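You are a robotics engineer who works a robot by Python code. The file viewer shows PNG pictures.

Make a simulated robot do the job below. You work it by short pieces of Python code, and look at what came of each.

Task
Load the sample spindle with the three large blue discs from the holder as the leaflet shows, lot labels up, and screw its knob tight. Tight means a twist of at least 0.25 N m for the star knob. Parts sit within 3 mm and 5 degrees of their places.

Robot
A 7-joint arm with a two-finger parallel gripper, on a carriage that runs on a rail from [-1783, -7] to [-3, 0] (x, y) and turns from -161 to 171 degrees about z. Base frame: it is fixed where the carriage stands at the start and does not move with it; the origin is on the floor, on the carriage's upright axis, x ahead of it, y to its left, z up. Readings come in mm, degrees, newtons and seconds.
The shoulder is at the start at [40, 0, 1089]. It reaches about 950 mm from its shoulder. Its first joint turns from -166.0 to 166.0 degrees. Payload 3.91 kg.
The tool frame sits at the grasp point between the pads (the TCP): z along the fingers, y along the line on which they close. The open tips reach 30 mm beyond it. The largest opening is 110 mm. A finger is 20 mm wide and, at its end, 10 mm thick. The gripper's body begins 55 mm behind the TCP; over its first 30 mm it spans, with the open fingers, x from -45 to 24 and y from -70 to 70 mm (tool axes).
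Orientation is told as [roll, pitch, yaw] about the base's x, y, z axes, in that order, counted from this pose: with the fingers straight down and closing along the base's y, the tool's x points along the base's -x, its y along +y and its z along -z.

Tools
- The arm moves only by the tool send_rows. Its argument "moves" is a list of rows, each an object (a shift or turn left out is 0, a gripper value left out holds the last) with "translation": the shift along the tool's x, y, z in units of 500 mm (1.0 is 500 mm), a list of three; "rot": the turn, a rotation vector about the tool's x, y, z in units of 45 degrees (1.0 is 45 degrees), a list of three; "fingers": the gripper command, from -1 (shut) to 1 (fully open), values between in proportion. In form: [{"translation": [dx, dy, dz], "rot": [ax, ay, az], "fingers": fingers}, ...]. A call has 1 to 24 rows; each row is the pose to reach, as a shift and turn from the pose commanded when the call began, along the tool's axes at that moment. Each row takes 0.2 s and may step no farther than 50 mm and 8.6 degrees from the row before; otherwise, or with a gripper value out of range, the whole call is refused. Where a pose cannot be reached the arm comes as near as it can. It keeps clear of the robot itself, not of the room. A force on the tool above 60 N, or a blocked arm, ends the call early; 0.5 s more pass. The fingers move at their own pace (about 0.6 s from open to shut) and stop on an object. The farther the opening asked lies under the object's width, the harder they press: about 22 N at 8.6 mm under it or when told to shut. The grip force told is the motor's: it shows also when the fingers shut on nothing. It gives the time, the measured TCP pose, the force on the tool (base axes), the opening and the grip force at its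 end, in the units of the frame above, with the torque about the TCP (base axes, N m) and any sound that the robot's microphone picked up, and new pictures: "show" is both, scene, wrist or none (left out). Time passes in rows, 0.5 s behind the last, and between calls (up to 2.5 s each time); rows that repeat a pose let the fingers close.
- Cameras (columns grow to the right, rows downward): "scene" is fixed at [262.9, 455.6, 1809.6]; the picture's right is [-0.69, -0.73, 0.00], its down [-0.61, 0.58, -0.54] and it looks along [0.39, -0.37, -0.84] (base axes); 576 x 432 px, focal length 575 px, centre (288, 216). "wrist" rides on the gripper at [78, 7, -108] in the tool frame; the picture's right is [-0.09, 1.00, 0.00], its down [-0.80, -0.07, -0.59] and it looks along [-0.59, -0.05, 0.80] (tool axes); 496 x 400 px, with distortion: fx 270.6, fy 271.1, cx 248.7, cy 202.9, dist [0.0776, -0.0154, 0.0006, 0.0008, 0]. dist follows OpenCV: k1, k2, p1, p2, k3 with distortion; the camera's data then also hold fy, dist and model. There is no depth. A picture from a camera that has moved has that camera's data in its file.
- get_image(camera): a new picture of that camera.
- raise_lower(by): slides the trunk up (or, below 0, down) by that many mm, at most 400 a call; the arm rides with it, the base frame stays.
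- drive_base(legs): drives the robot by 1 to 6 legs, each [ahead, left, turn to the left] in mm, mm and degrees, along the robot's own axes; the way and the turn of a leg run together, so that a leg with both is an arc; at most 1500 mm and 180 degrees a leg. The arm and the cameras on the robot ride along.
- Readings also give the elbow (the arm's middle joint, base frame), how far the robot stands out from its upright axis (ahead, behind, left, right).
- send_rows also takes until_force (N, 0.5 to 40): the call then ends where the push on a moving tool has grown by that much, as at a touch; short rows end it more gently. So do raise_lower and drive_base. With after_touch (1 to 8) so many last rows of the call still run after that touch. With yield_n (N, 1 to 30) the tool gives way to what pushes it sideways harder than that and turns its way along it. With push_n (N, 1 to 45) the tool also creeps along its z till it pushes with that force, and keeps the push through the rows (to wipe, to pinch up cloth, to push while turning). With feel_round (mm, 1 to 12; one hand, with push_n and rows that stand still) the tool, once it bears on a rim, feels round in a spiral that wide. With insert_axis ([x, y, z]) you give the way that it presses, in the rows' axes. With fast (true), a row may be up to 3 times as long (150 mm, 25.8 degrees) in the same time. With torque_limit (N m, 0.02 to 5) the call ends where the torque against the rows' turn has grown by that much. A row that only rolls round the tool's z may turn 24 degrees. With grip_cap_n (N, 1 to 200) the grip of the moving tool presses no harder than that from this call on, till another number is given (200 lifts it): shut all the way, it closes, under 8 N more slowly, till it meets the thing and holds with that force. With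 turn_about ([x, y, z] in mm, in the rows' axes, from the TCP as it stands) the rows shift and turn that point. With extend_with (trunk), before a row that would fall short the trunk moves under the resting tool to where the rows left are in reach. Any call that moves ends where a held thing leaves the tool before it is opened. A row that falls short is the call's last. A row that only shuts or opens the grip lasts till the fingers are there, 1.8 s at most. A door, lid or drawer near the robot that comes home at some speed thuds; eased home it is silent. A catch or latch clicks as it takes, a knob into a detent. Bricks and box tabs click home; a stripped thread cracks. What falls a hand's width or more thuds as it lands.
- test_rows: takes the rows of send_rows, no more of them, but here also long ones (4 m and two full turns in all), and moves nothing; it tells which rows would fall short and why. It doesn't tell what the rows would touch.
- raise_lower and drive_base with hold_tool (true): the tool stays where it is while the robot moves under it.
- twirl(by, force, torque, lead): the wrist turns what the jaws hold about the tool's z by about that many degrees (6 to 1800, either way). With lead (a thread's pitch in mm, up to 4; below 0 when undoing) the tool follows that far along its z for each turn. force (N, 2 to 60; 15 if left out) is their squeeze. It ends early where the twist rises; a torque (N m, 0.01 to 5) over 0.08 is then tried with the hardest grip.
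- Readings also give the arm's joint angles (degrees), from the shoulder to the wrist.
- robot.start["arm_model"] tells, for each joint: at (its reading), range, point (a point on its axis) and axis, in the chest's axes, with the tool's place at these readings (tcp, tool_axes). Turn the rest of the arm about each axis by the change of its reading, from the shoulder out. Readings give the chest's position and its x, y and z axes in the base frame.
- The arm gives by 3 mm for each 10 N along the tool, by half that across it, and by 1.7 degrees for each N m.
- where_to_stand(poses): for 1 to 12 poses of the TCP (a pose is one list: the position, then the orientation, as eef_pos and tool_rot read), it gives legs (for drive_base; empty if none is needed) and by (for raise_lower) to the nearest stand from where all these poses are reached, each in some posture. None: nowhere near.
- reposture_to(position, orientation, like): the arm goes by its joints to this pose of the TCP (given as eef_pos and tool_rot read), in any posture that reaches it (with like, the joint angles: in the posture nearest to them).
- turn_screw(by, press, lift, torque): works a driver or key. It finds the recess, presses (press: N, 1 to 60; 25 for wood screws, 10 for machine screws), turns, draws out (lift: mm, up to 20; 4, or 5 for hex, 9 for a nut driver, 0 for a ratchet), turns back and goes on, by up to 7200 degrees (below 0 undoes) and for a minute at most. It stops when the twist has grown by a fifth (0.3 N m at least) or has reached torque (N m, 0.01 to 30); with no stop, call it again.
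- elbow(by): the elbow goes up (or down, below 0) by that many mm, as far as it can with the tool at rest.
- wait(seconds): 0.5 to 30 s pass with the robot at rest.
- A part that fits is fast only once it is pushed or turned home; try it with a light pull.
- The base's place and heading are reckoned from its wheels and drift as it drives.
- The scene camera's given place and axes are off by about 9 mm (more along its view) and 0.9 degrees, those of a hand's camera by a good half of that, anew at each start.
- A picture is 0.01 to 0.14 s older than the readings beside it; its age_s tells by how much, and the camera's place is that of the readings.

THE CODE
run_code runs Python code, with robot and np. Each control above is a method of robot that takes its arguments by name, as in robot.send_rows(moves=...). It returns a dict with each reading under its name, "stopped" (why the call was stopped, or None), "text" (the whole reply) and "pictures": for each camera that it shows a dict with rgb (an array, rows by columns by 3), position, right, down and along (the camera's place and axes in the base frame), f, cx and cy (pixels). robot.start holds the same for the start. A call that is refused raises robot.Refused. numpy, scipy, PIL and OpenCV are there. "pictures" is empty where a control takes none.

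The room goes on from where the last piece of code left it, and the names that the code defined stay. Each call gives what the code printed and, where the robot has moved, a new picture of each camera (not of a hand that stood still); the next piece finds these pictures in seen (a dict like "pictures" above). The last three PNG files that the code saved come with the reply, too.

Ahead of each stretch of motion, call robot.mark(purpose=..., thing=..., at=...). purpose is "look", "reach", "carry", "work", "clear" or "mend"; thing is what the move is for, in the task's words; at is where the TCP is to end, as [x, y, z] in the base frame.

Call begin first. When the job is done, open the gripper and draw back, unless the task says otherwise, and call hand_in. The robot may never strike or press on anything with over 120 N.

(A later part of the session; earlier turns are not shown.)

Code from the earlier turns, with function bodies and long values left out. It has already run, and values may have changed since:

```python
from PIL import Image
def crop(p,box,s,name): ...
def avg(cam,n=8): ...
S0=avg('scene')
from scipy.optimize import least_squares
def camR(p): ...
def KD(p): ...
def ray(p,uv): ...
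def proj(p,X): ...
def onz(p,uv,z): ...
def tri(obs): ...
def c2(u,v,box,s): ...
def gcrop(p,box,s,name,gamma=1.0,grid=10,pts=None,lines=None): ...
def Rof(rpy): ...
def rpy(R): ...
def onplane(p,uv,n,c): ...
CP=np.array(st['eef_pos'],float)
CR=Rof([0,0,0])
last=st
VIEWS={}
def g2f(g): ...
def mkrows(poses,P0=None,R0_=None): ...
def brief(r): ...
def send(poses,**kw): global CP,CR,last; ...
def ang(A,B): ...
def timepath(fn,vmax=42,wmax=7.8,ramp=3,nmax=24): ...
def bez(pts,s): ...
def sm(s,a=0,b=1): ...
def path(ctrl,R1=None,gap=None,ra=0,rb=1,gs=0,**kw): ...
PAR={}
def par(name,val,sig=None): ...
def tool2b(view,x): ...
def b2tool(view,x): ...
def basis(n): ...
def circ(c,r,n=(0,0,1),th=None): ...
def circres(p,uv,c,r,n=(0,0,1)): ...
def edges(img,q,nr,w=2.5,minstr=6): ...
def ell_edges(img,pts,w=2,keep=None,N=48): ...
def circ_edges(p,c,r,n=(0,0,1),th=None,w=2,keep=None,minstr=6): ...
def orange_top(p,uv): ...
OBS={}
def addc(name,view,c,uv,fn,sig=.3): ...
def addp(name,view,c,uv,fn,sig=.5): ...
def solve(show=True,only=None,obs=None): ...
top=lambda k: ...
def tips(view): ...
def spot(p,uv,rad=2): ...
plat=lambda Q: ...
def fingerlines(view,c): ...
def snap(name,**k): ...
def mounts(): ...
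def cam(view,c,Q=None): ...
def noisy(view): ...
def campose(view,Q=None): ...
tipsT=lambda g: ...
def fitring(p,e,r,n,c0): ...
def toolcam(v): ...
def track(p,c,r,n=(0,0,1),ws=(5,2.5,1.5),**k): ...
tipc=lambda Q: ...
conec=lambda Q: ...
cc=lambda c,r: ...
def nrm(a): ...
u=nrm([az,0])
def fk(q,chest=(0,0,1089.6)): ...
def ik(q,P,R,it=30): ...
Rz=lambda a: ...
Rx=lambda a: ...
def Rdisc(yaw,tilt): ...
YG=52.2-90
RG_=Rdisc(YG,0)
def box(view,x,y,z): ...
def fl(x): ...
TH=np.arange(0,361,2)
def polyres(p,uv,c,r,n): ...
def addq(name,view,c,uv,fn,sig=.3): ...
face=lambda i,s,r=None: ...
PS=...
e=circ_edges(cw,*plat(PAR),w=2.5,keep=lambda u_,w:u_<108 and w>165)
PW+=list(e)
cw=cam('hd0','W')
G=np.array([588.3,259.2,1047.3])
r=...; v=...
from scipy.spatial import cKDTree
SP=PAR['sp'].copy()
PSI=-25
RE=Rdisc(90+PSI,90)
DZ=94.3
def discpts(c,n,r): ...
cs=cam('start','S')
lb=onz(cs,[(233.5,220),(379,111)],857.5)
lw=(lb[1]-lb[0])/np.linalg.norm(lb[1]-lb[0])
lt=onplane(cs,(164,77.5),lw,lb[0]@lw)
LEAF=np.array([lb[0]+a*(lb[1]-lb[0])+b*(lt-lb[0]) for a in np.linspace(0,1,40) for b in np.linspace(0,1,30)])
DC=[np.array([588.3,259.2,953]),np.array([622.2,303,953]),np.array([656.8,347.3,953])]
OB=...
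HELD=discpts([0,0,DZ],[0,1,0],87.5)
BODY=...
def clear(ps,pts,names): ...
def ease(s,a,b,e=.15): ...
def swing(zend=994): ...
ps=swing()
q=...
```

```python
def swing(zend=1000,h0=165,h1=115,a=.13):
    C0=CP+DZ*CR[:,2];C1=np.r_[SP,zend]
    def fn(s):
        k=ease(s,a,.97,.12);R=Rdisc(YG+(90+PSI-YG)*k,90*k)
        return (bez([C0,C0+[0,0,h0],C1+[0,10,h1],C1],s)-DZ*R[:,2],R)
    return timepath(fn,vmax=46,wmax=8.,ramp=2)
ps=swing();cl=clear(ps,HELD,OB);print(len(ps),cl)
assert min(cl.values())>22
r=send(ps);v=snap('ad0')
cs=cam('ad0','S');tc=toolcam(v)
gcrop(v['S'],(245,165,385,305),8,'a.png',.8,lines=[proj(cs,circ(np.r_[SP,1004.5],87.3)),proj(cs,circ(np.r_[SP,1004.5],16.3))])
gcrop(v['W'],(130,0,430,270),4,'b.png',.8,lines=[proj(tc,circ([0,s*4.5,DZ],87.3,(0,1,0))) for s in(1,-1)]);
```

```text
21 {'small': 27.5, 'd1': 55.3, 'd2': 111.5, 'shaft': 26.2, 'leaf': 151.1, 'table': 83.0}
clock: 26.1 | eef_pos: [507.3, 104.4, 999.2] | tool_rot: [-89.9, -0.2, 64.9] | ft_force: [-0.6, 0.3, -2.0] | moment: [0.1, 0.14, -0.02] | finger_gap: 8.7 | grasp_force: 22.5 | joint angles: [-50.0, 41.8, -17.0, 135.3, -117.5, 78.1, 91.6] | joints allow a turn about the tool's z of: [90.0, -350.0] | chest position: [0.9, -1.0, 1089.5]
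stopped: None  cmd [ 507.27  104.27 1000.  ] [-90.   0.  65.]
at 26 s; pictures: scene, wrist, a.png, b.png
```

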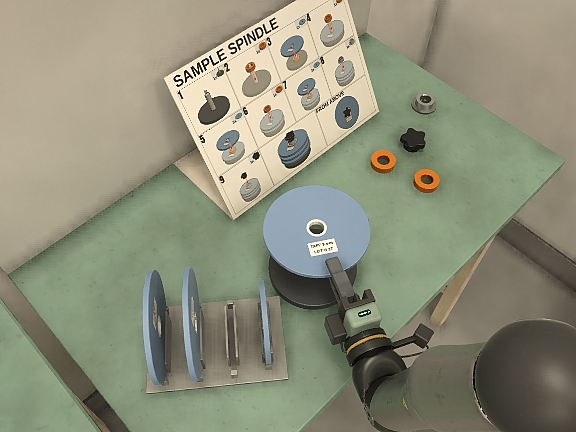

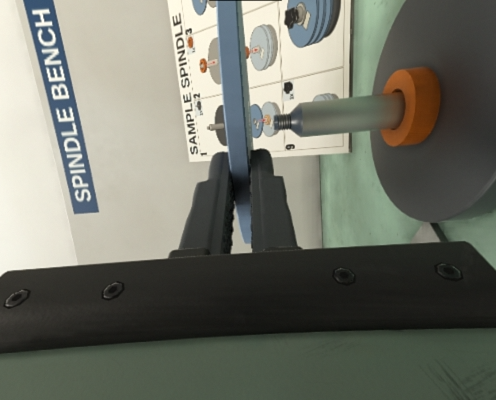

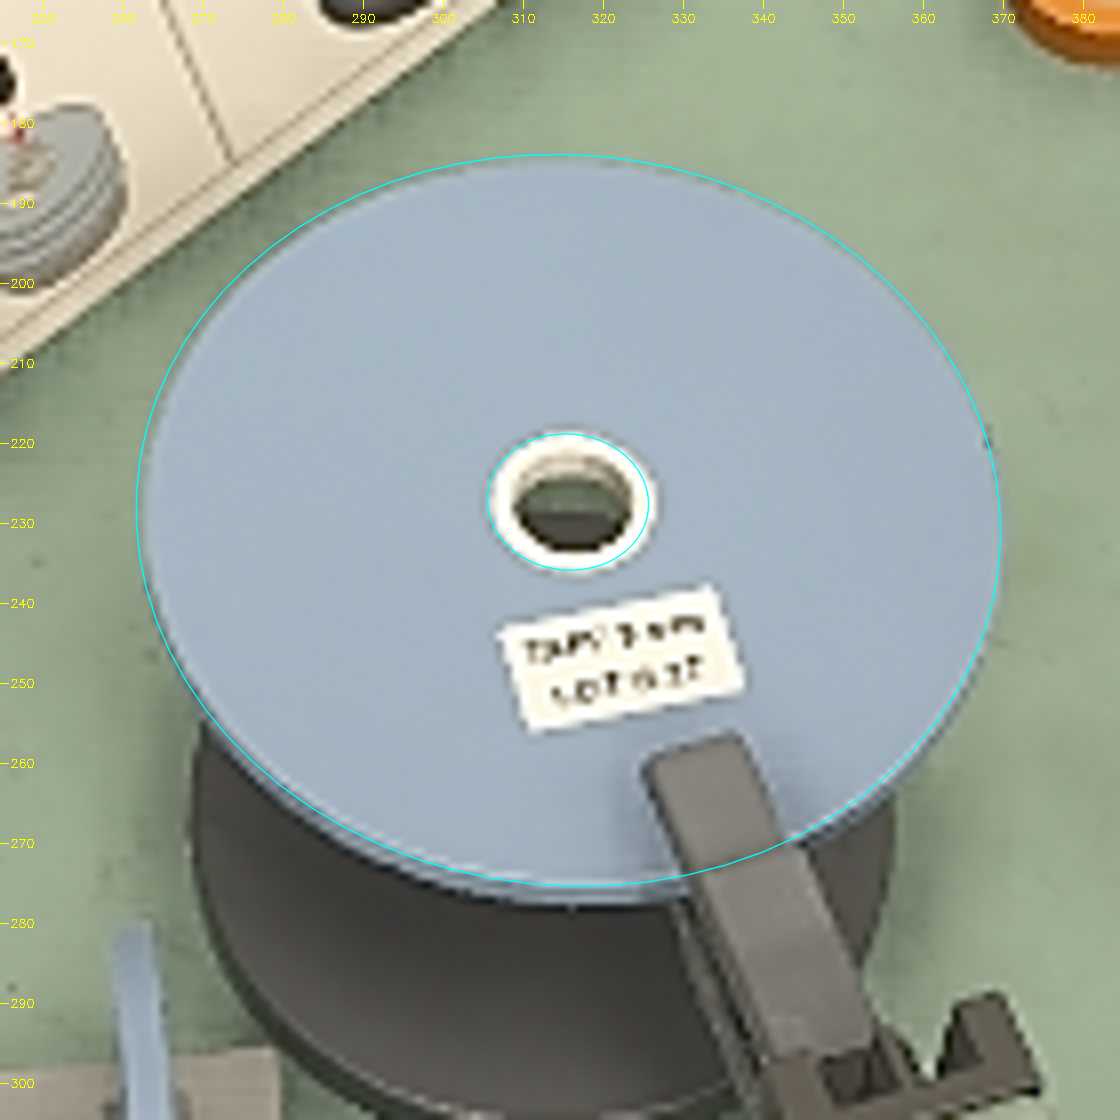

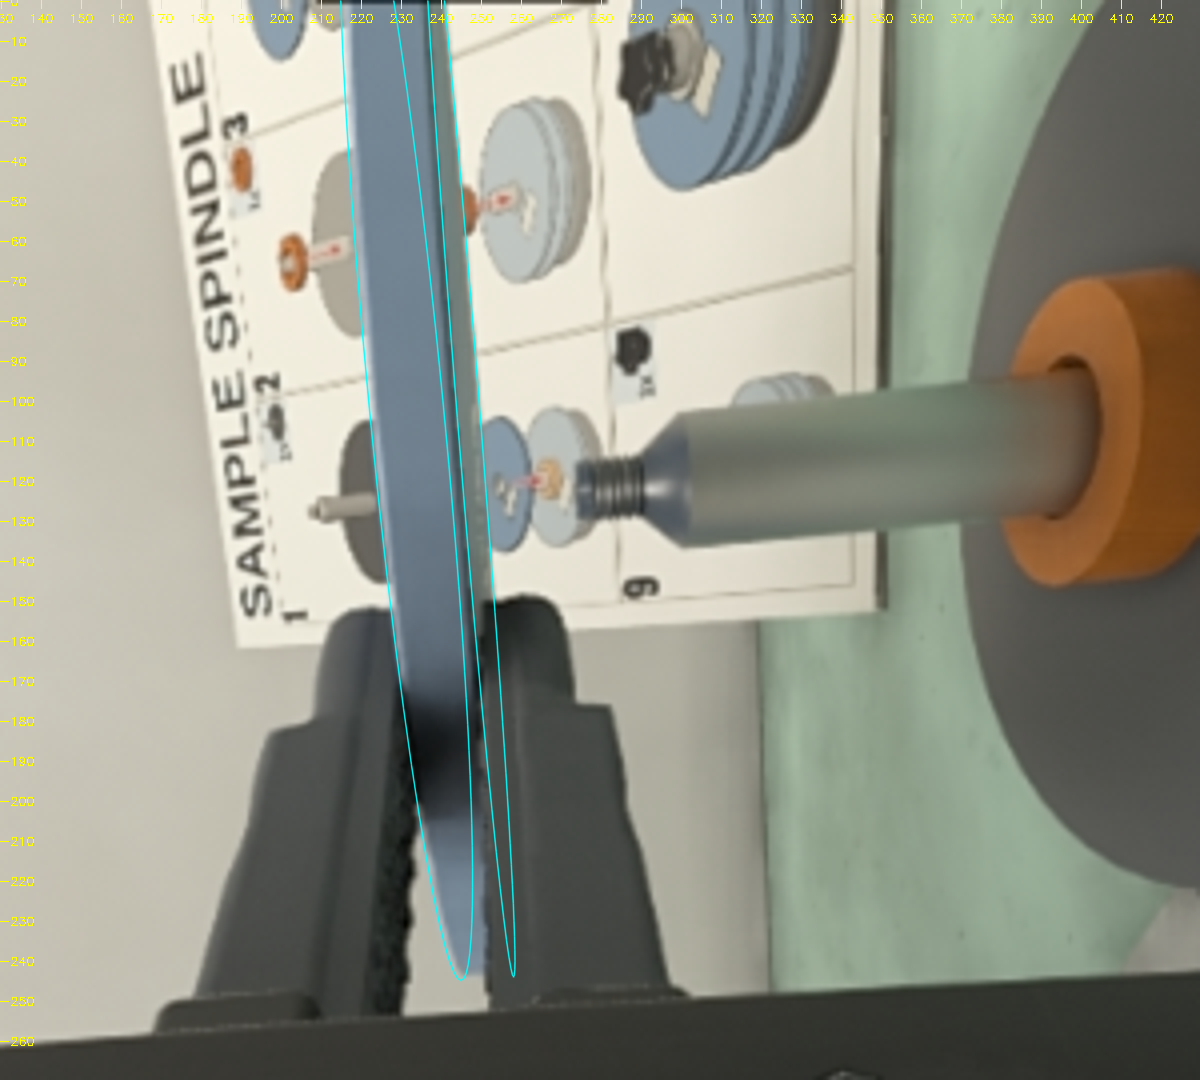

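```python
def discoff(name):
    v=VIEWS[name];cs=cam(name,'S');P_,R_=campose(name);c=P_+DZ*R_[:,2];z=(c[2]+v['C'][0][2])/2+4.5
    cxy=SP.copy()
    for w in(3,1.5):
        e1=circ_edges(cs,np.r_[cxy,z],16.8,th=np.arange(0,360,15),w=w,minstr=15)
        e2=circ_edges(cs,np.r_[cxy,z],87,w=w,keep=lambda a,b:b<240)
        s=least_squares(lambda x:np.r_[circres(cs,e1,np.r_[x[:2],z],x[2]),circres(cs,e2,np.r_[x[:2],z],x[3])],[*cxy,16.5,87],loss='soft_l1',f_scale=.3);cxy=s.x[:2]
    print('hand says',c,'scene says',s.x,z,'rms',np.sqrt(np.mean(s.fun**2)),'shaft',SP)
    return cxy
cxy=discoff('ad0')
cw=cam('ad0','W');print('shaft in wrist',proj(cw,[[*SP,956],[*SP,975],[*SP,900]]),'seen (301,119.5),(274,121.8)')
d=SP-cxy;print(d)
assert np.linalg.norm(d)<3
T=np.r_[CP[:2]+.8*d,916.]
ps=[(np.r_[T[:2],z],RE) for z in np.linspace(1000,T[2],9)[1:]]
r=send(ps,until_force=5);v=snap('pd0');print(campose('pd0')[0])
```

```text
hand says [ 593.38   63.29 1000.49] scene says [591.48  64.37  16.59  86.25] 1004.7426414765273 rms 0.23999745202512862 shaft [592.73  64.42]
shaft in wrist [[304.97 119.27]
 [278.41 121.8 ]
 [386.48 110.98]] seen (301,119.5),(274,121.8)
[1.25 0.05]
clock: 28.5 | eef_pos: [508.7, 103.1, 962.3] | tool_rot: [-90.0, -0.1, 65.1] | ft_force: [-1.4, 1.3, -2.5] | moment: [0.09, 0.15, 0.01] | finger_gap: 8.7 | grasp_force: 22.2 | joint angles: [-49.0, 48.5, -15.6, 133.2, -117.2, 80.0, 96.0] | joints allow a turn about the tool's z of: [80.0, -350.0] | chest position: [0.8, -0.8, 1089.5] | stopped in row 5: the force on the tool changed by as much as was asked; the commanded pose now lies on the row's line, as far along as the tool got
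stopped: stopped in row 5: the force on the tool changed by as much as was asked; the commanded pose now lies on the row's line, as far along as the tool got  cmd [508.7 103.1 962.3] [-90.   -0.1  65.1]
[508.53 103.86 962.38]
at 29 s; pictures: scene, wrist
```

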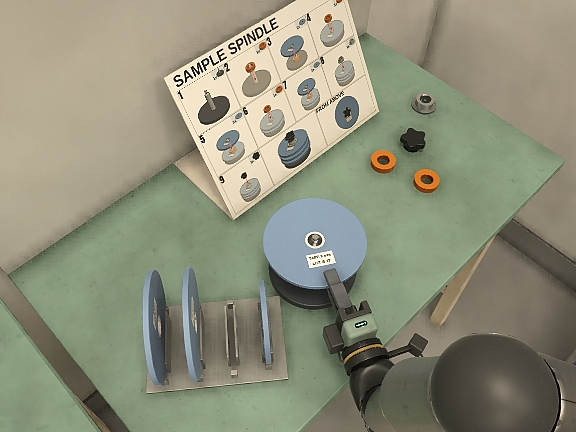

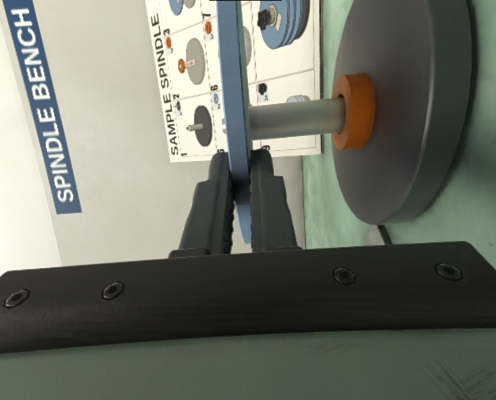

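```python
cxy=discoff('pd0');cs=cam('pd0','S');cw=cam('pd0','W');tc=toolcam(v)
gcrop(v['S'],(298,224,332,256),28,'a.png',1,pts=[proj(cs,[*SP,975])])
gcrop(v['W'],(200,0,496,250),4.5,'b.png',.7,lines=[proj(tc,circ([0,s*4.5,DZ],87.3,(0,1,0))) for s in(1,-1)]+[proj(cw,circ([*SP,z],rr)) for z,rr in[(950,12),(889.6,25),(875.6,79.6),(857.5,79.6)]])
a=gcrop(v['S'],(262,262,362,318),10,None,.6);b=gcrop(S0,(262,262,362,318),10,None,.6);Image.fromarray(np.vstack([a,b])).save('c.png')
```

```text
hand says [594.13  64.3  962.5 ] scene says [592.33  65.07  16.36  85.95] 966.9008777677109 rms 0.17326315089372196 shaft [592.73  64.42]
at 29 s; pictures: a.png, b.png, c.png
```

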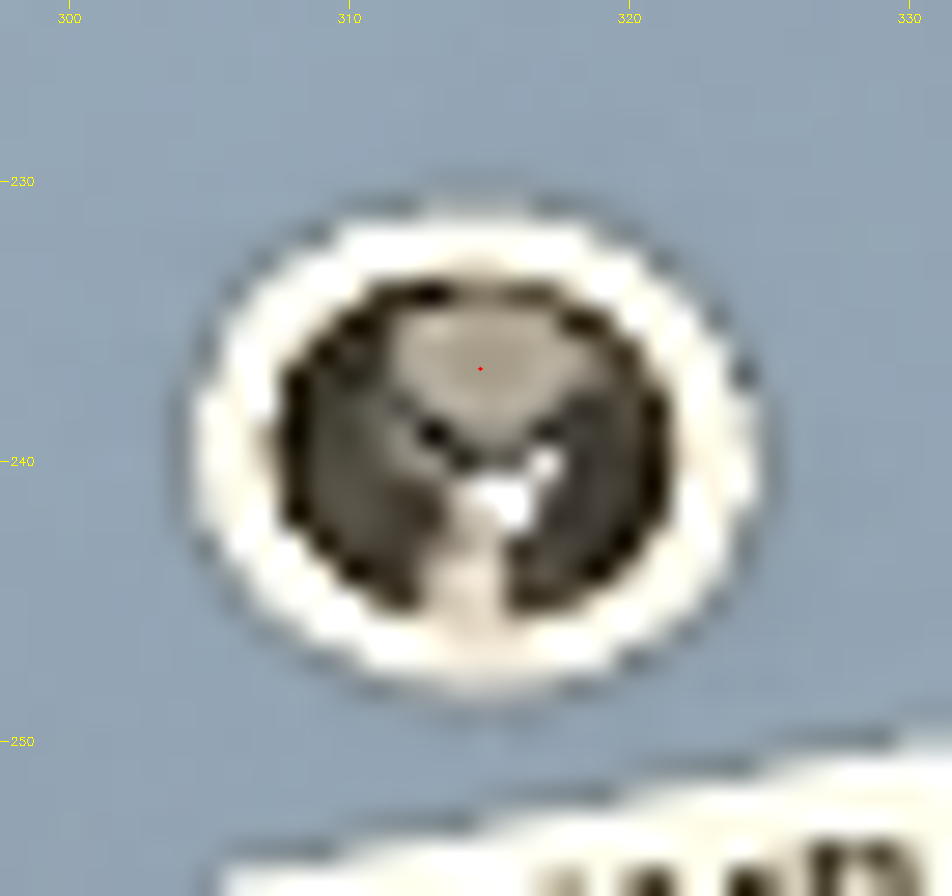

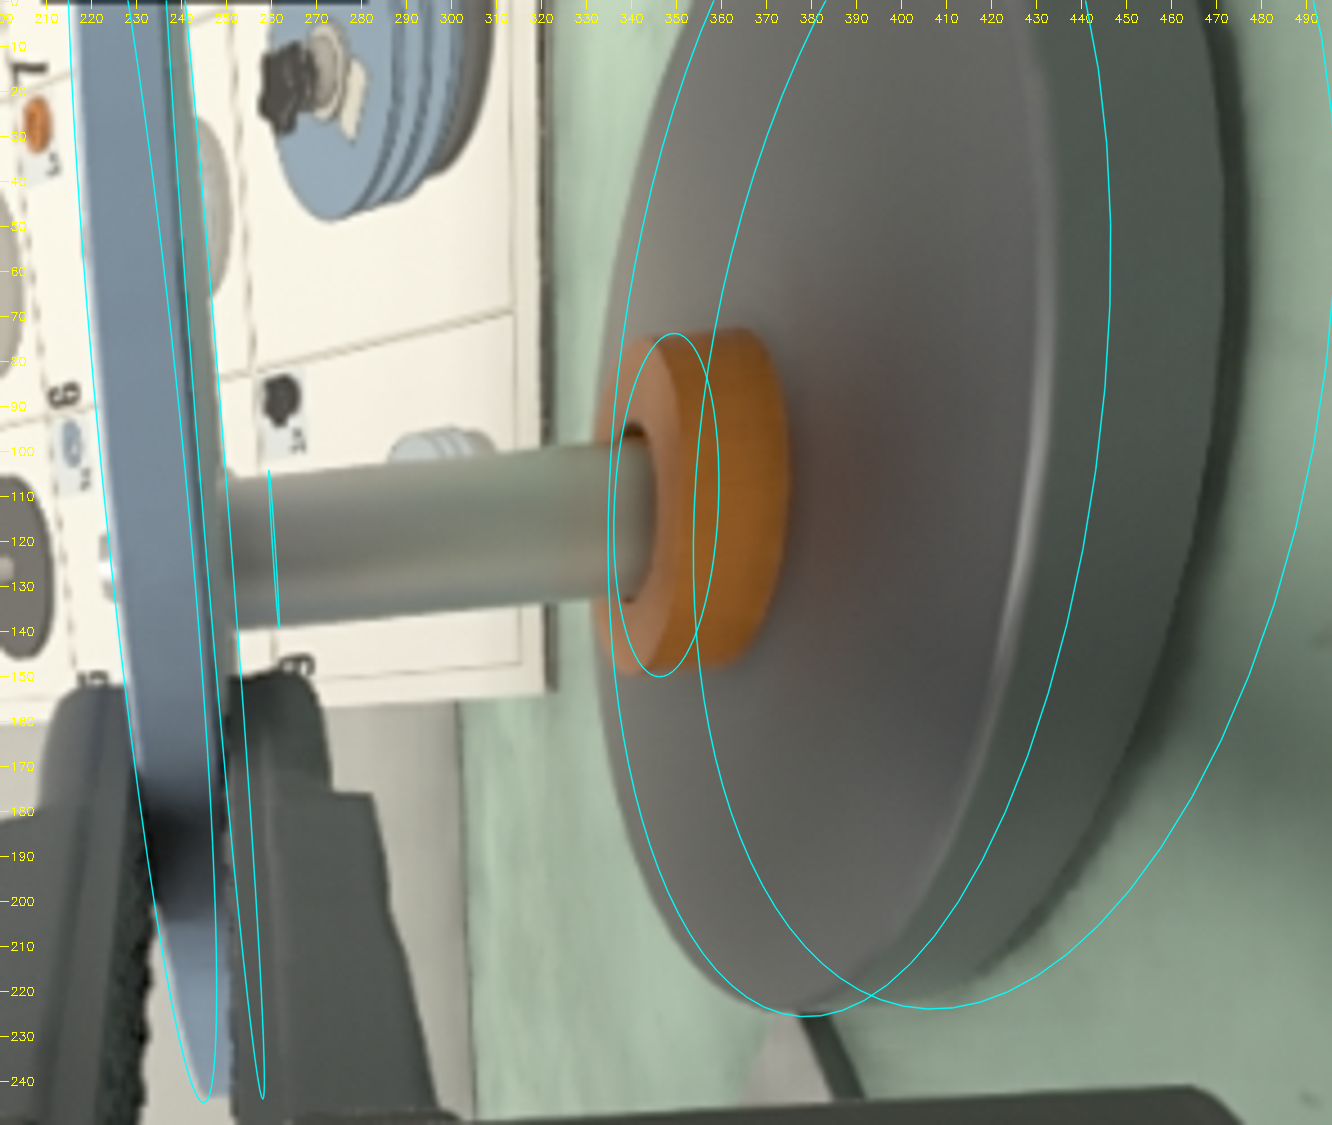

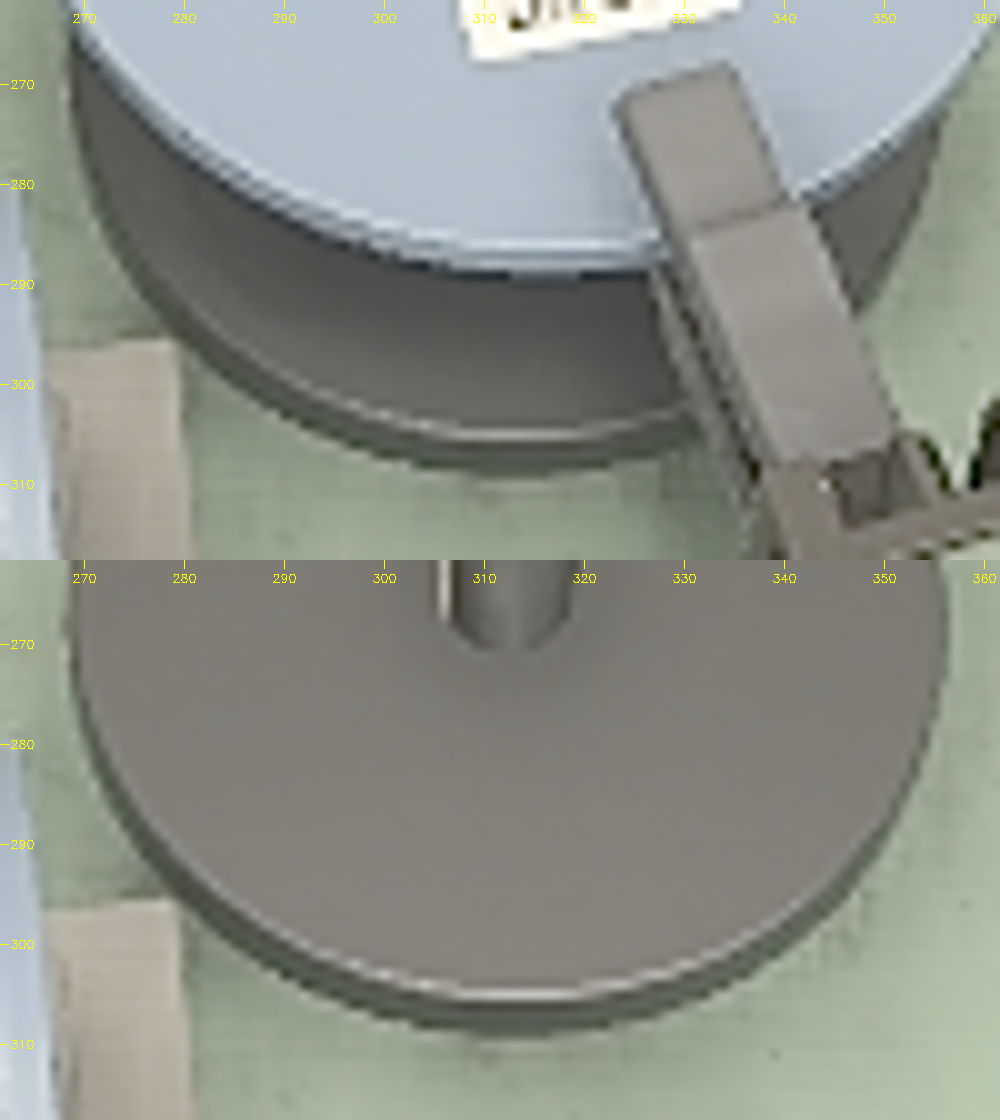

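```python
bx=(200,0);f=lambda L:np.array([c2(*p,bx,4.5) for p in L])
tc=toolcam(v)
def snapedge(img,pts,w=1.5):
    pts=np.array(pts);t=np.gradient(pts,axis=0);t/=np.linalg.norm(t,axis=1)[:,None];return edges(img,pts,np.c_[t[:,1],-t[:,0]],w,2)
im=v['W']['f32']
far=snapedge(im,f([(688,20),(655,100),(622,220),(603,350)]));far=np.r_[far,snapedge(im,f([(598,700),(620,810),(660,910),(720,985),(790,1012)]))]
near=f([(1045,80),(1055,200),(1052,350),(1040,500),(1022,620),(990,750)])
sptop=f([(645,337),(672,400),(680,480),(672,580),(650,655),(625,676),(597,630),(603,400)])
spbot=f([(745,328),(780,390),(791,480),(782,580),(755,640)])
pbot=f([(1210,60),(1224,230),(1215,420),(1185,600),(1130,770)])
def fx(x):
    n=np.array([x[3],-1,x[4]]);n/=np.linalg.norm(n);c=x[:3];s=c+[x[5],0,x[6]]
    return np.r_[polyres(tc,far,c,79.6,n),polyres(tc,near,c-.5*n,79.6,n)*.4,polyres(tc,sptop,s+x[7]*n,25,n),polyres(tc,spbot,s,25,n),polyres(tc,pbot,c-x[8]*n,80,n)*.4,x[5:7]]
s=least_squares(fx,[0,84,94,0,0,0,0,14,15]);print(s.x,np.degrees(s.x[3:5]),np.abs(s.fun).max(),np.sqrt(np.diag(np.linalg.inv(s.jac.T@s.jac)))*.4)
print('reckoned',CP[2]-875.6)
print(last['text'])
print(fk(last['joint angles'],last['chest position'])[0])
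```

```text
[-0.86 83.79 95.66 -0.   -0.    0.34  0.43 14.8  14.63] [-0.19 -0.06] 0.8427734464765008 [0.4  0.25 0.56 0.   0.   0.27 0.28 0.15 0.26]
reckoned 86.69999999999993
clock: 28.5
eef_pos: [508.7, 103.1, 962.3]
tool_rot: [-90.0, -0.1, 65.1]
ft_force: [-1.4, 1.3, -2.5]
moment: [0.09, 0.15, 0.01]
finger_gap: 8.7
grasp_force: 22.2
joint angles: [-49.0, 48.5, -15.6, 133.2, -117.2, 80.0, 96.0]
elbow: [250.2, 226.7, 1317.4]
joints allow a turn about the tool's z of: [80.0, -350.0]
trunk travel left (down, up): [-535.0, 55.0]
robot x, y, heading: [1.9, 1.8, -0.0]
stands out: [539.0, 1993.0, 302.0, 209.0]
chest position: [0.8, -0.8, 1089.5]
chest axes: [[1.0, 0.0, 0.0], [0.0, 1.0, -0.0001], [0.0, 0.0001, 1.0]]
stopped in row 5: the force on the tool changed by as much as was asked; the commanded pose now lies on the row's line, as far along as the tool got
[508.77 103.64 961.35]
at 29 s; pictures: none, as the robot has not moved
```

```python
CP=np.r_[T[:2],962.3];CR=RE
T=np.r_[T[:2]+[-.4,.3],920.]
ps=[(np.r_[T[:2],z],RE) for z in np.linspace(CP[2],T[2],6)[1:]]
r=send(ps,until_force=8);v=snap('qd0');print(campose('qd0')[0])
```

```text
clock: 30.6 | eef_pos: [508.0, 104.8, 918.8] | tool_rot: [-90.1, -0.1, 65.0] | ft_force: [-0.4, 0.5, -1.4] | moment: [0.1, 0.17, 0.05] | finger_gap: 8.7 | grasp_force: 22.0 | joint angles: [-48.1, 55.8, -14.1, 130.2, -116.2, 81.8, 99.7] | joints allow a turn about the tool's z of: [90.0, -360.0] | chest position: [1.0, -0.9, 1089.5]
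stopped: None  cmd [507.86 104.61 920.  ] [-90.   0.  65.]
[506.83 103.17 920.14]
at 31 s; pictures: scene, wrist
```

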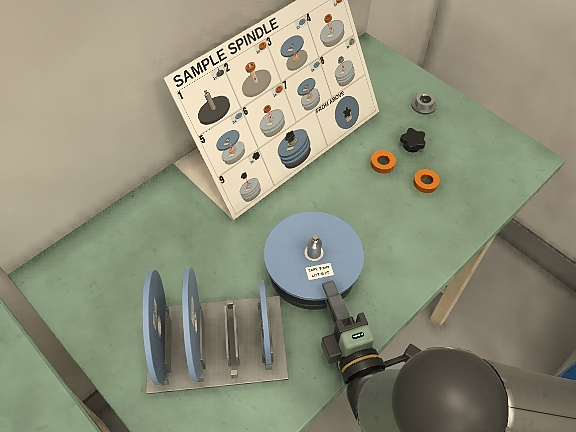

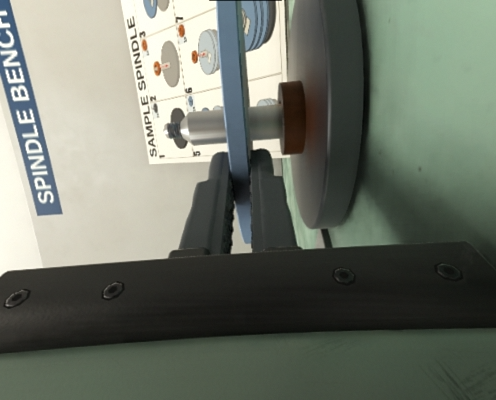

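```python
robot.mark(purpose='carry',thing='first large blue disc',at=fl(CP))
r=send([(CP.copy(),RE,g) for g in(16,24,32,40,48,56)]);v=snap('od0');tc=toolcam(v)
gcrop(v['W'],(150,0,400,260),4.5,'a.png',.7,lines=[proj(tc,circ([-.8,y,95.6],rr,(0,1,0))) for y,rr in[(41.5,79.6),(26.7,25)]]);
```

```text
clock: 32.4 | eef_pos: [507.0, 103.7, 919.2] | tool_rot: [-89.9, -0.1, 65.0] | ft_force: [-0.1, -0.4, -0.9] | mean force: [-0.25, -0.06, -2.15] | moment: [0.01, 0.01, -0.01] | finger_gap: 56.1 | grasp_force: 0.0 | joint angles: [-48.0, 55.6, -14.1, 130.2, -116.2, 81.6, 99.6] | joints allow a turn about the tool's z of: [90.0, -360.0] | chest position: [0.8, -1.0, 1089.5]
stopped: None  cmd [507.86 104.61 920.  ] [-90.   0.  65.]
at 32 s; pictures: scene, wrist, a.png
```

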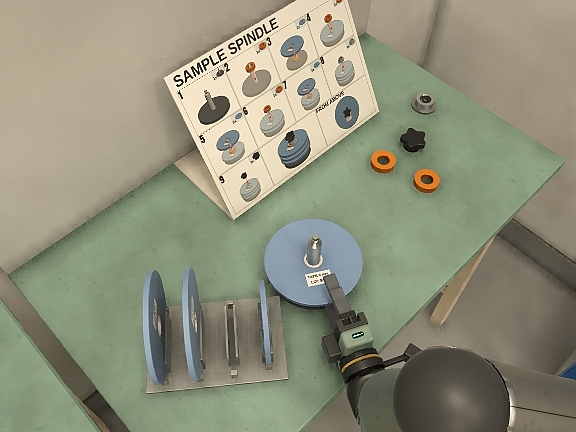

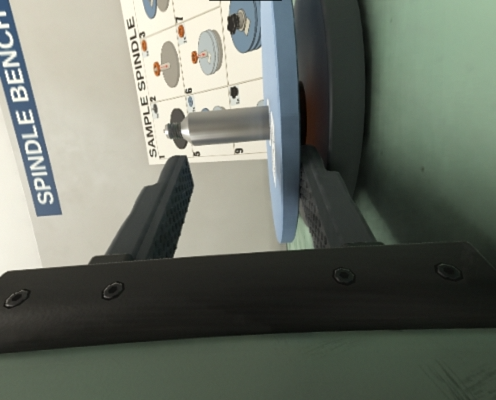

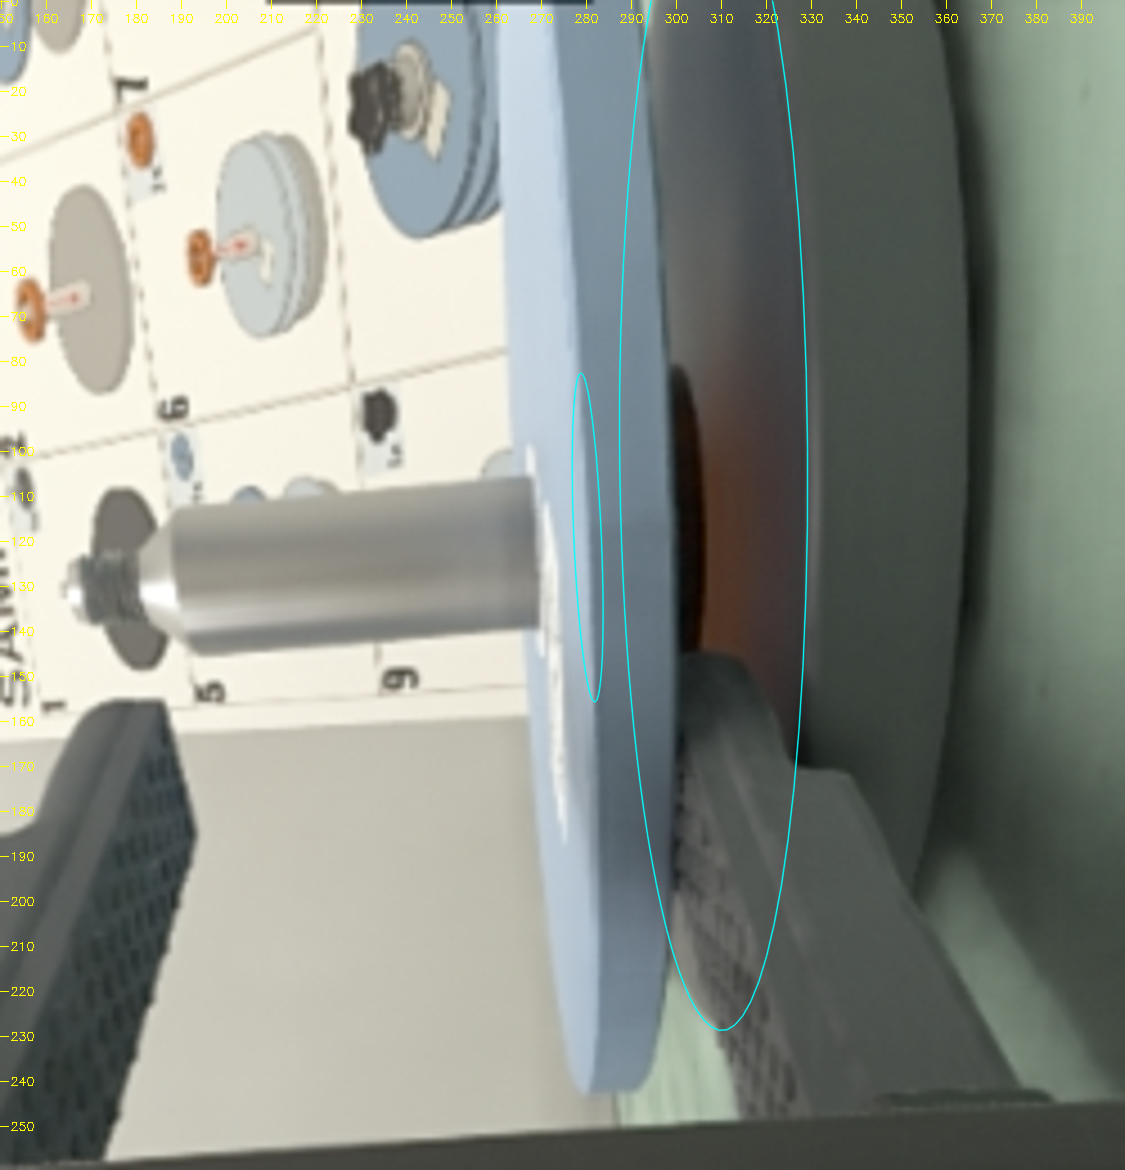

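```python
def FING(g): return np.array([[x,s*(g/2+t),z] for x in(-10,10) for s in(1,-1) for t in(0,10) for z in(30,5,-20,-50)])
def setstack(z): OB['stack']=np.vstack([discpts([*SP,zz],(0,0,1),87.5) for zz in np.arange(z,880,-8)])
setstack(902)
def unswing(Pend,yaw,gap,h0=150,h1=130):
    P0=CP.copy();B=P0-36*RE[:,2]
    def fn(s):
        k=ease(s,.04,.93,.15)
        return (bez([B,B-25*RE[:,2]+[0,0,h0*.4],B+[-10,-60,h0],Pend+[-30,60,h1],Pend],s),Rdisc(90+PSI+(yaw-90-PSI)*k,90*(1-k)),gap if s>.3 else None)
    return [(P0-a*RE[:,2],RE) for a in(8,21,36)],timepath(fn,vmax=44,wmax=8,ramp=2)
G=np.r_[PAR['s2'],890.5];YS=15
a,b=unswing(G+[0,0,28],YS,72);ps=a+b
print(len(ps),clear(ps[3:],FING(60),['shaft','small']),clear(ps,BODY,OB))
_c=CP;CP=a[-1][0];print(clear(b,FING(60),['stack']));CP=_c
print(robot.test_rows(moves=mkrows(ps))['text'])
q=last['joint angles']
for p in ps: q=ik(q,p[0],p[1]);print(p[0].round(0),q.round(0))
```

```text
20 {'shaft': 77.8, 'small': 102.2, 'table': 27.1} {'small': 78.1, 'd1': 189.5, 'd2': 245.7, 'shaft': 126.4, 'leaf': 184.0, 'stack': 64.1, 'table': 7.5}
{'stack': 14.4, 'table': 27.1}
every row is in reach
[501. 108. 920.] [ -49.   55.  -14.  131. -115.   82.  100.]
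[489. 113. 920.] [ -50.   55.  -13.  132. -114.   83.  100.]
[475. 120. 920.] [ -51.   55.  -11.  133. -112.   84.  100.]
[471. 121. 934.] [ -52.   52.  -11.  134. -111.   84.   99.]
[467. 116. 955.] [ -51.   46.  -11.  137. -110.   79.   94.]
[466. 106. 971.] [ -49.   38.  -10.  137. -107.   72.   87.]
[468.  94. 985.] [ -46.   32.   -9.  137. -102.   64.   79.]
[470.  77. 998.] [-43.  26. -10. 136. -97.  57.  71.]
[ 475.   56. 1009.] [-39.  21. -10. 135. -90.  50.  61.]
[ 481.   32. 1017.] [-34.  18. -11. 132. -81.  44.  50.]
[ 489.    5. 1023.] [-29.  16. -12. 129. -70.  39.  37.]
[ 497.  -25. 1026.] [-22.  16. -12. 126. -57.  36.  22.]
[ 507.  -57. 1025.] [-13.  17. -10. 121. -43.  35.   7.]
[ 518.  -90. 1021.] [ -4.  19.  -7. 116. -30.  37.  -8.]
[ 529. -123. 1012.] [  5.  23.  -4. 110. -19.  40. -19.]
[ 540. -155. 1000.] [ 13.  27.  -1. 104. -10.  44. -28.]
[ 552. -188.  981.] [ 20.  33.   1.  97.  -3.  49. -34.]
[ 565. -220.  954.] [ 24.  39.   1.  91.  -1.  50. -37.]
[ 572. -237.  931.] [ 25.  43.   1.  88.  -1.  49. -38.]
[ 575. -243.  918.] [ 25.  45.   1.  87.  -1.  48. -39.]
at 32 s; pictures: scene, wrist
```

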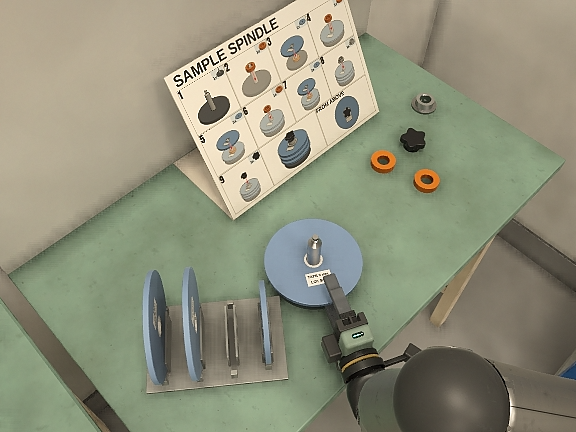

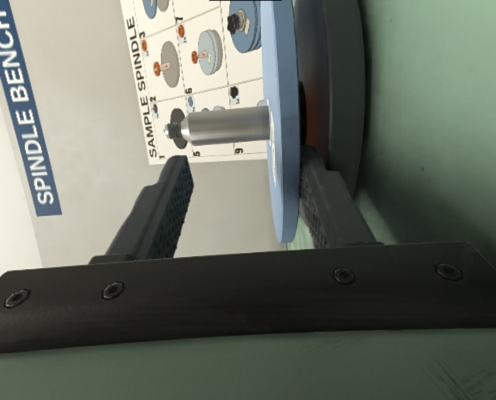

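```python
robot.mark(purpose='clear',thing='first large blue disc',at=fl(a[-1][0]))
r=send(a)
if not r['stopped']:
    snap('wd0')
    robot.mark(purpose='reach',thing='second orange spacer',at=fl(G))
    r=send(b);v=snap('hs2')
    cw=cam('hs2','W');c,rms,e=track(cw,np.r_[PAR['s2'],872],25);print(c,rms,campose('hs2')[0])
    gcrop(v['W'],(130,60,370,260),5,'a.png',1,pts=e)
```

```text
clock: 33.4 | eef_pos: [474.2, 120.5, 919.5] | tool_rot: [-89.9, -0.1, 65.1] | ft_force: [-0.8, 0.1, 0.2] | moment: [0.0, 0.02, 0.01] | finger_gap: 56.1 | grasp_force: 0.1 | joint angles: [-51.0, 55.0, -11.2, 133.0, -111.6, 84.0, 100.4] | joints allow a turn about the tool's z of: [90.0, -280.0] | chest position: [0.9, -1.1, 1089.5]
stopped: None  cmd [475.24 119.83 920.  ] [-90.   0.  65.]
clock: 37.3 | eef_pos: [574.2, -243.3, 918.5] | tool_rot: [-0.1, -0.1, 14.8] | ft_force: [0.6, -0.1, -0.3] | moment: [-0.01, -0.01, 0.0] | finger_gap: 72.6 | grasp_force: 0.1 | joint angles: [25.7, 44.5, 1.9, 87.2, -1.8, 48.2, -38.1] | joints allow a turn about the tool's z of: [250.0, -170.0] | chest position: [0.8, -1.0, 1089.5]
stopped: None  cmd [ 574.99 -243.5   918.5 ] [ 0.  0. 15.]
[ 576.15 -243.75  873.43] 0.18657246199442104 [ 575.01 -243.89  919.96]
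at 37 s; pictures: scene, wrist, a.png
```

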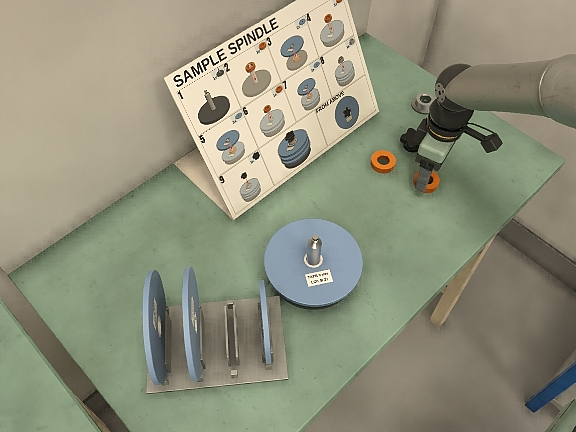

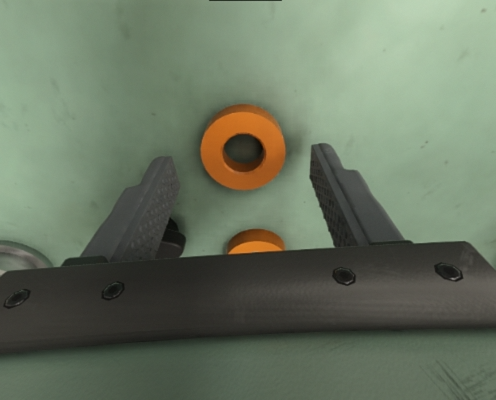

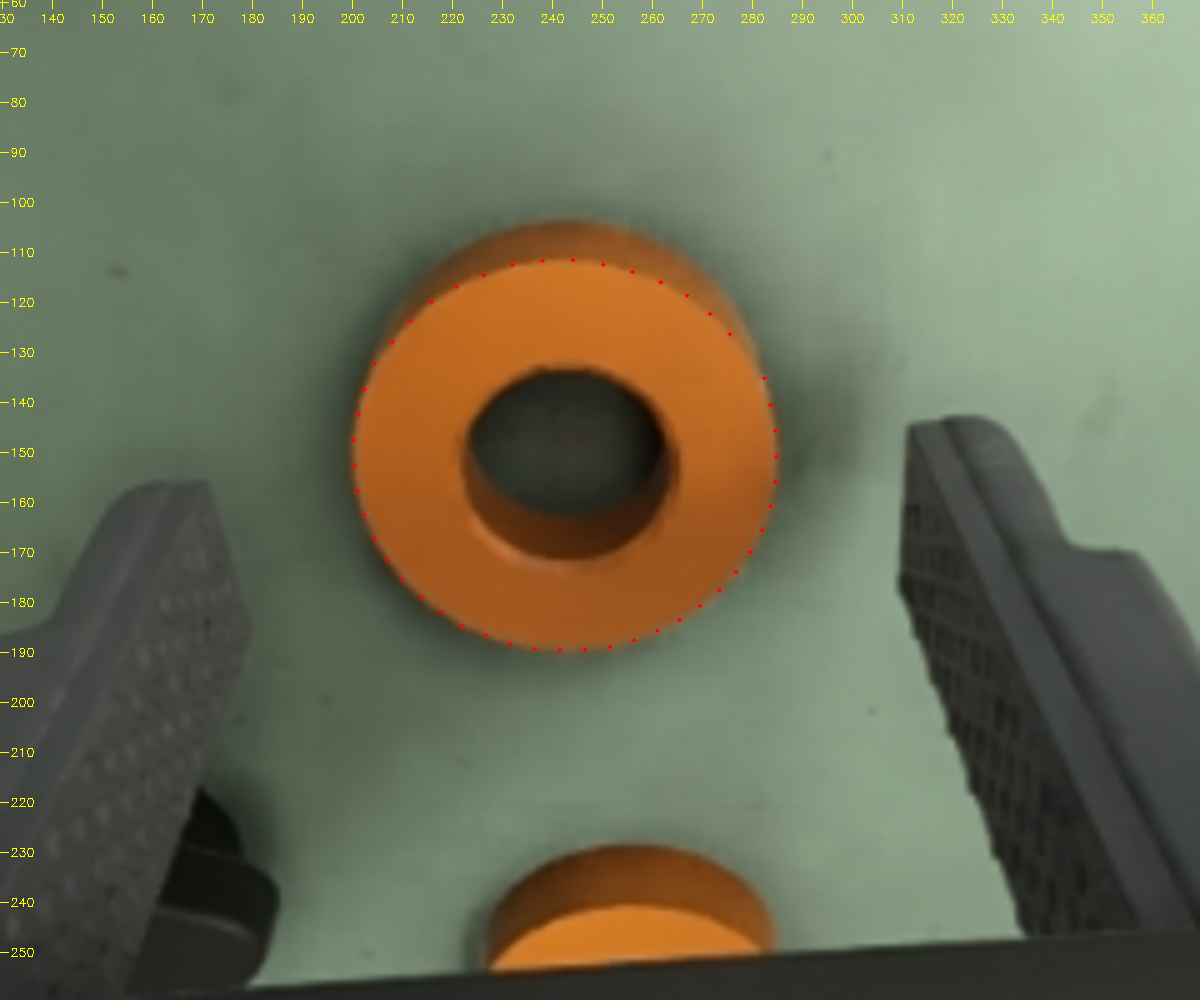

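```python
def pick_spacer(G,name,thing,zplace,yaw=-10):
    global r,v
    r=send(path([G],CR,vmax=18,ramp=1)+[(G,CR,0)]);v=snap('g'+name)
    assert 46<r['finger_gap']<51 and r['grasp_force']>15
    HT,rms,e=track(toolcam(v),np.array([0,0,18.5]),25,(0,0,-1));print('held',HT,rms)
    R1=Rof([0,0,yaw]);A=np.r_[SP-(R1@HT)[:2],1023.]
    robot.mark(purpose='carry',thing=thing,at=fl([A[0],A[1],zplace]))
    ps=path([CP+[0,0,120],A+[(CP[0]-A[0])*.3,-100,35],A],R1)
    r=send(ps);v=snap('a'+name)
    return HT
G=np.array([576.,-243.4,890.5])
HT=pick_spacer(G,'s2','second orange spacer',932.3)
def stack_in_tool(v,ztop,keep=None):
    tc=toolcam(v);c0=CR.T@(np.r_[SP,ztop]-CP);n=CR.T@[0,0,1]
    keep=keep or (lambda a,b:b<140)
    c,rms,e=track(tc,c0,86.6,n,keep=keep);print('disc top in tool',c,'expected',c0,'rms',rms,len(e));return c,e
c,e=stack_in_tool(v,899.3)
H2,rms,e2=track(toolcam(v),HT,25,(0,0,-1));print(H2,rms)
gcrop(v['W'],(110,0,390,260),4.5,'a.png',1,pts=np.r_[e,e2]);
```

```text
clock: 39.2 | eef_pos: [576.5, -244.5, 890.3] | tool_rot: [0.0, 0.0, 14.8] | ft_force: [-0.2, -0.1, 0.4] | moment: [-0.04, 0.01, 0.0] | finger_gap: 47.7 | grasp_force: 21.6 | joint angles: [25.7, 47.3, 1.8, 87.0, -1.9, 45.7, -38.0] | joints allow a turn about the tool's z of: [250.0, -170.0] | chest position: [0.8, -1.0, 1089.5]
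stopped: None  cmd [ 576.  -243.4  890.5] [ 0.  0. 15.]
held [ 0.33 -0.25 19.25] 0.4737378048094209
clock: 42.1 | eef_pos: [592.0, 63.8, 1022.2] | tool_rot: [0.2, -0.2, -10.0] | ft_force: [0.5, 0.2, -0.2] | moment: [0.01, -0.01, 0.01] | finger_gap: 47.7 | grasp_force: 22.1 | joint angles: [-6.9, 31.9, -0.5, 91.3, 0.5, 56.7, 16.3] | joints allow a turn about the tool's z of: [200.0, -230.0] | chest position: [0.8, -1.1, 1089.5]
stopped: None  cmd [ 593.1    64.61 1023.  ] [  0.   0. -10.]
disc top in tool [  0.07   0.82 123.4 ] expected [  0.33  -0.25 123.7 ] rms 0.16499556381086153 19
[ 0.2  -0.24 19.51] 0.3871937124184296
at 42 s; pictures: scene, wrist, a.png
```

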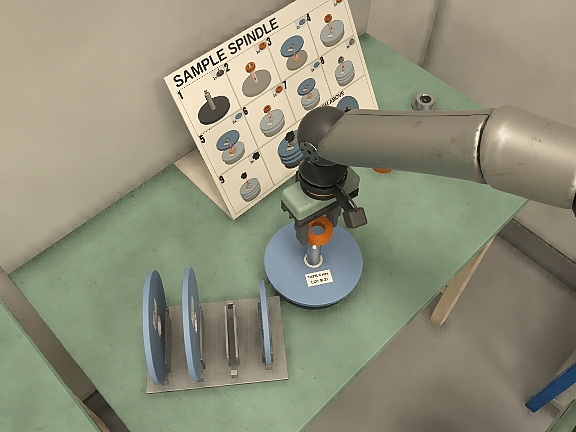

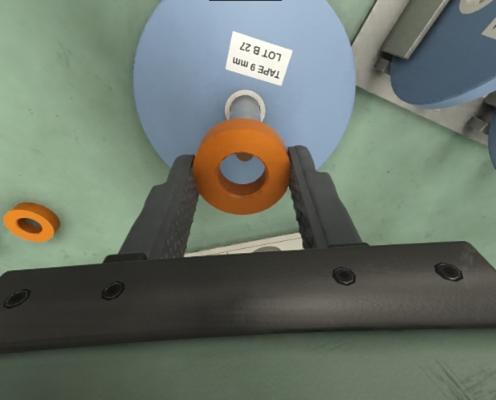

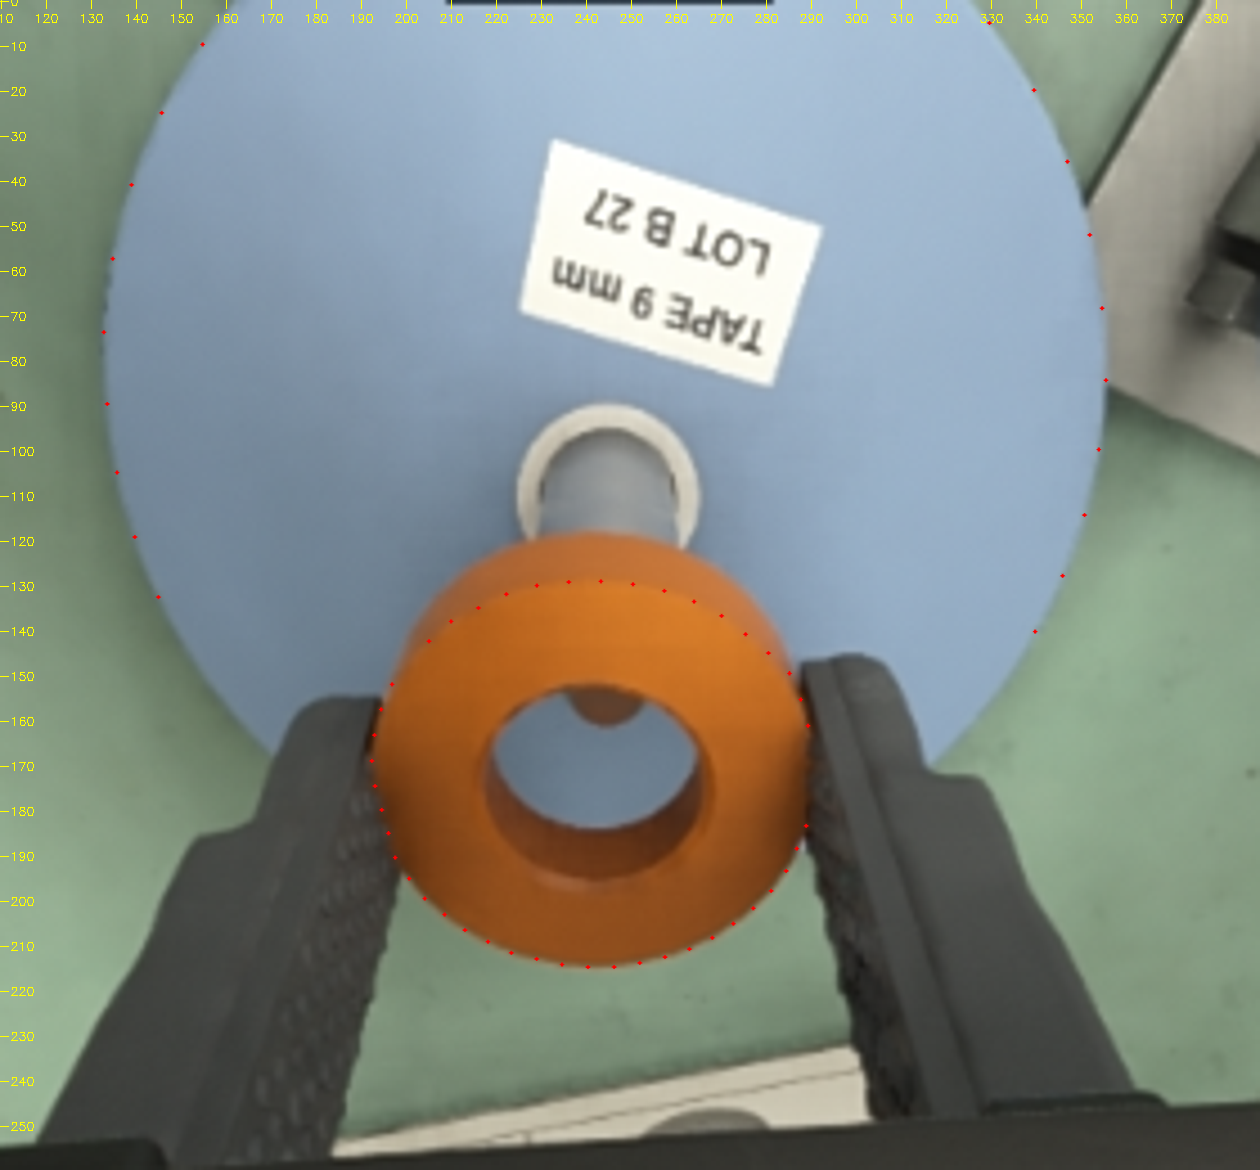

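```python
print(onplane(toolcam(v),(244.5,161),(0,0,1),48)+[5,0,0])
T=CP+CR@[-.1,1.0,0];T[2]=932.8
ps=[(np.r_[T[:2],z],CR) for z in np.linspace(CP[2],T[2],10)[1:]]
r=send(ps,until_force=7);v=snap('ps2')
```

```text
[-1.25  0.52 48.  ]
clock: 46.1 | eef_pos: [593.0, 64.5, 933.3] | tool_rot: [0.2, -0.3, -10.0] | ft_force: [2.4, -0.2, 0.9] | moment: [-0.02, -0.04, 0.02] | finger_gap: 47.7 | grasp_force: 22.6 | joint angles: [-7.0, 39.3, -0.5, 94.5, 0.5, 45.9, 16.3] | joints allow a turn about the tool's z of: [200.0, -230.0] | chest position: [0.9, -1.1, 1089.5]
stopped: None  cmd [593.37  65.57 932.8 ] [  0.   0. -10.]
at 46 s; pictures: scene, wrist
```

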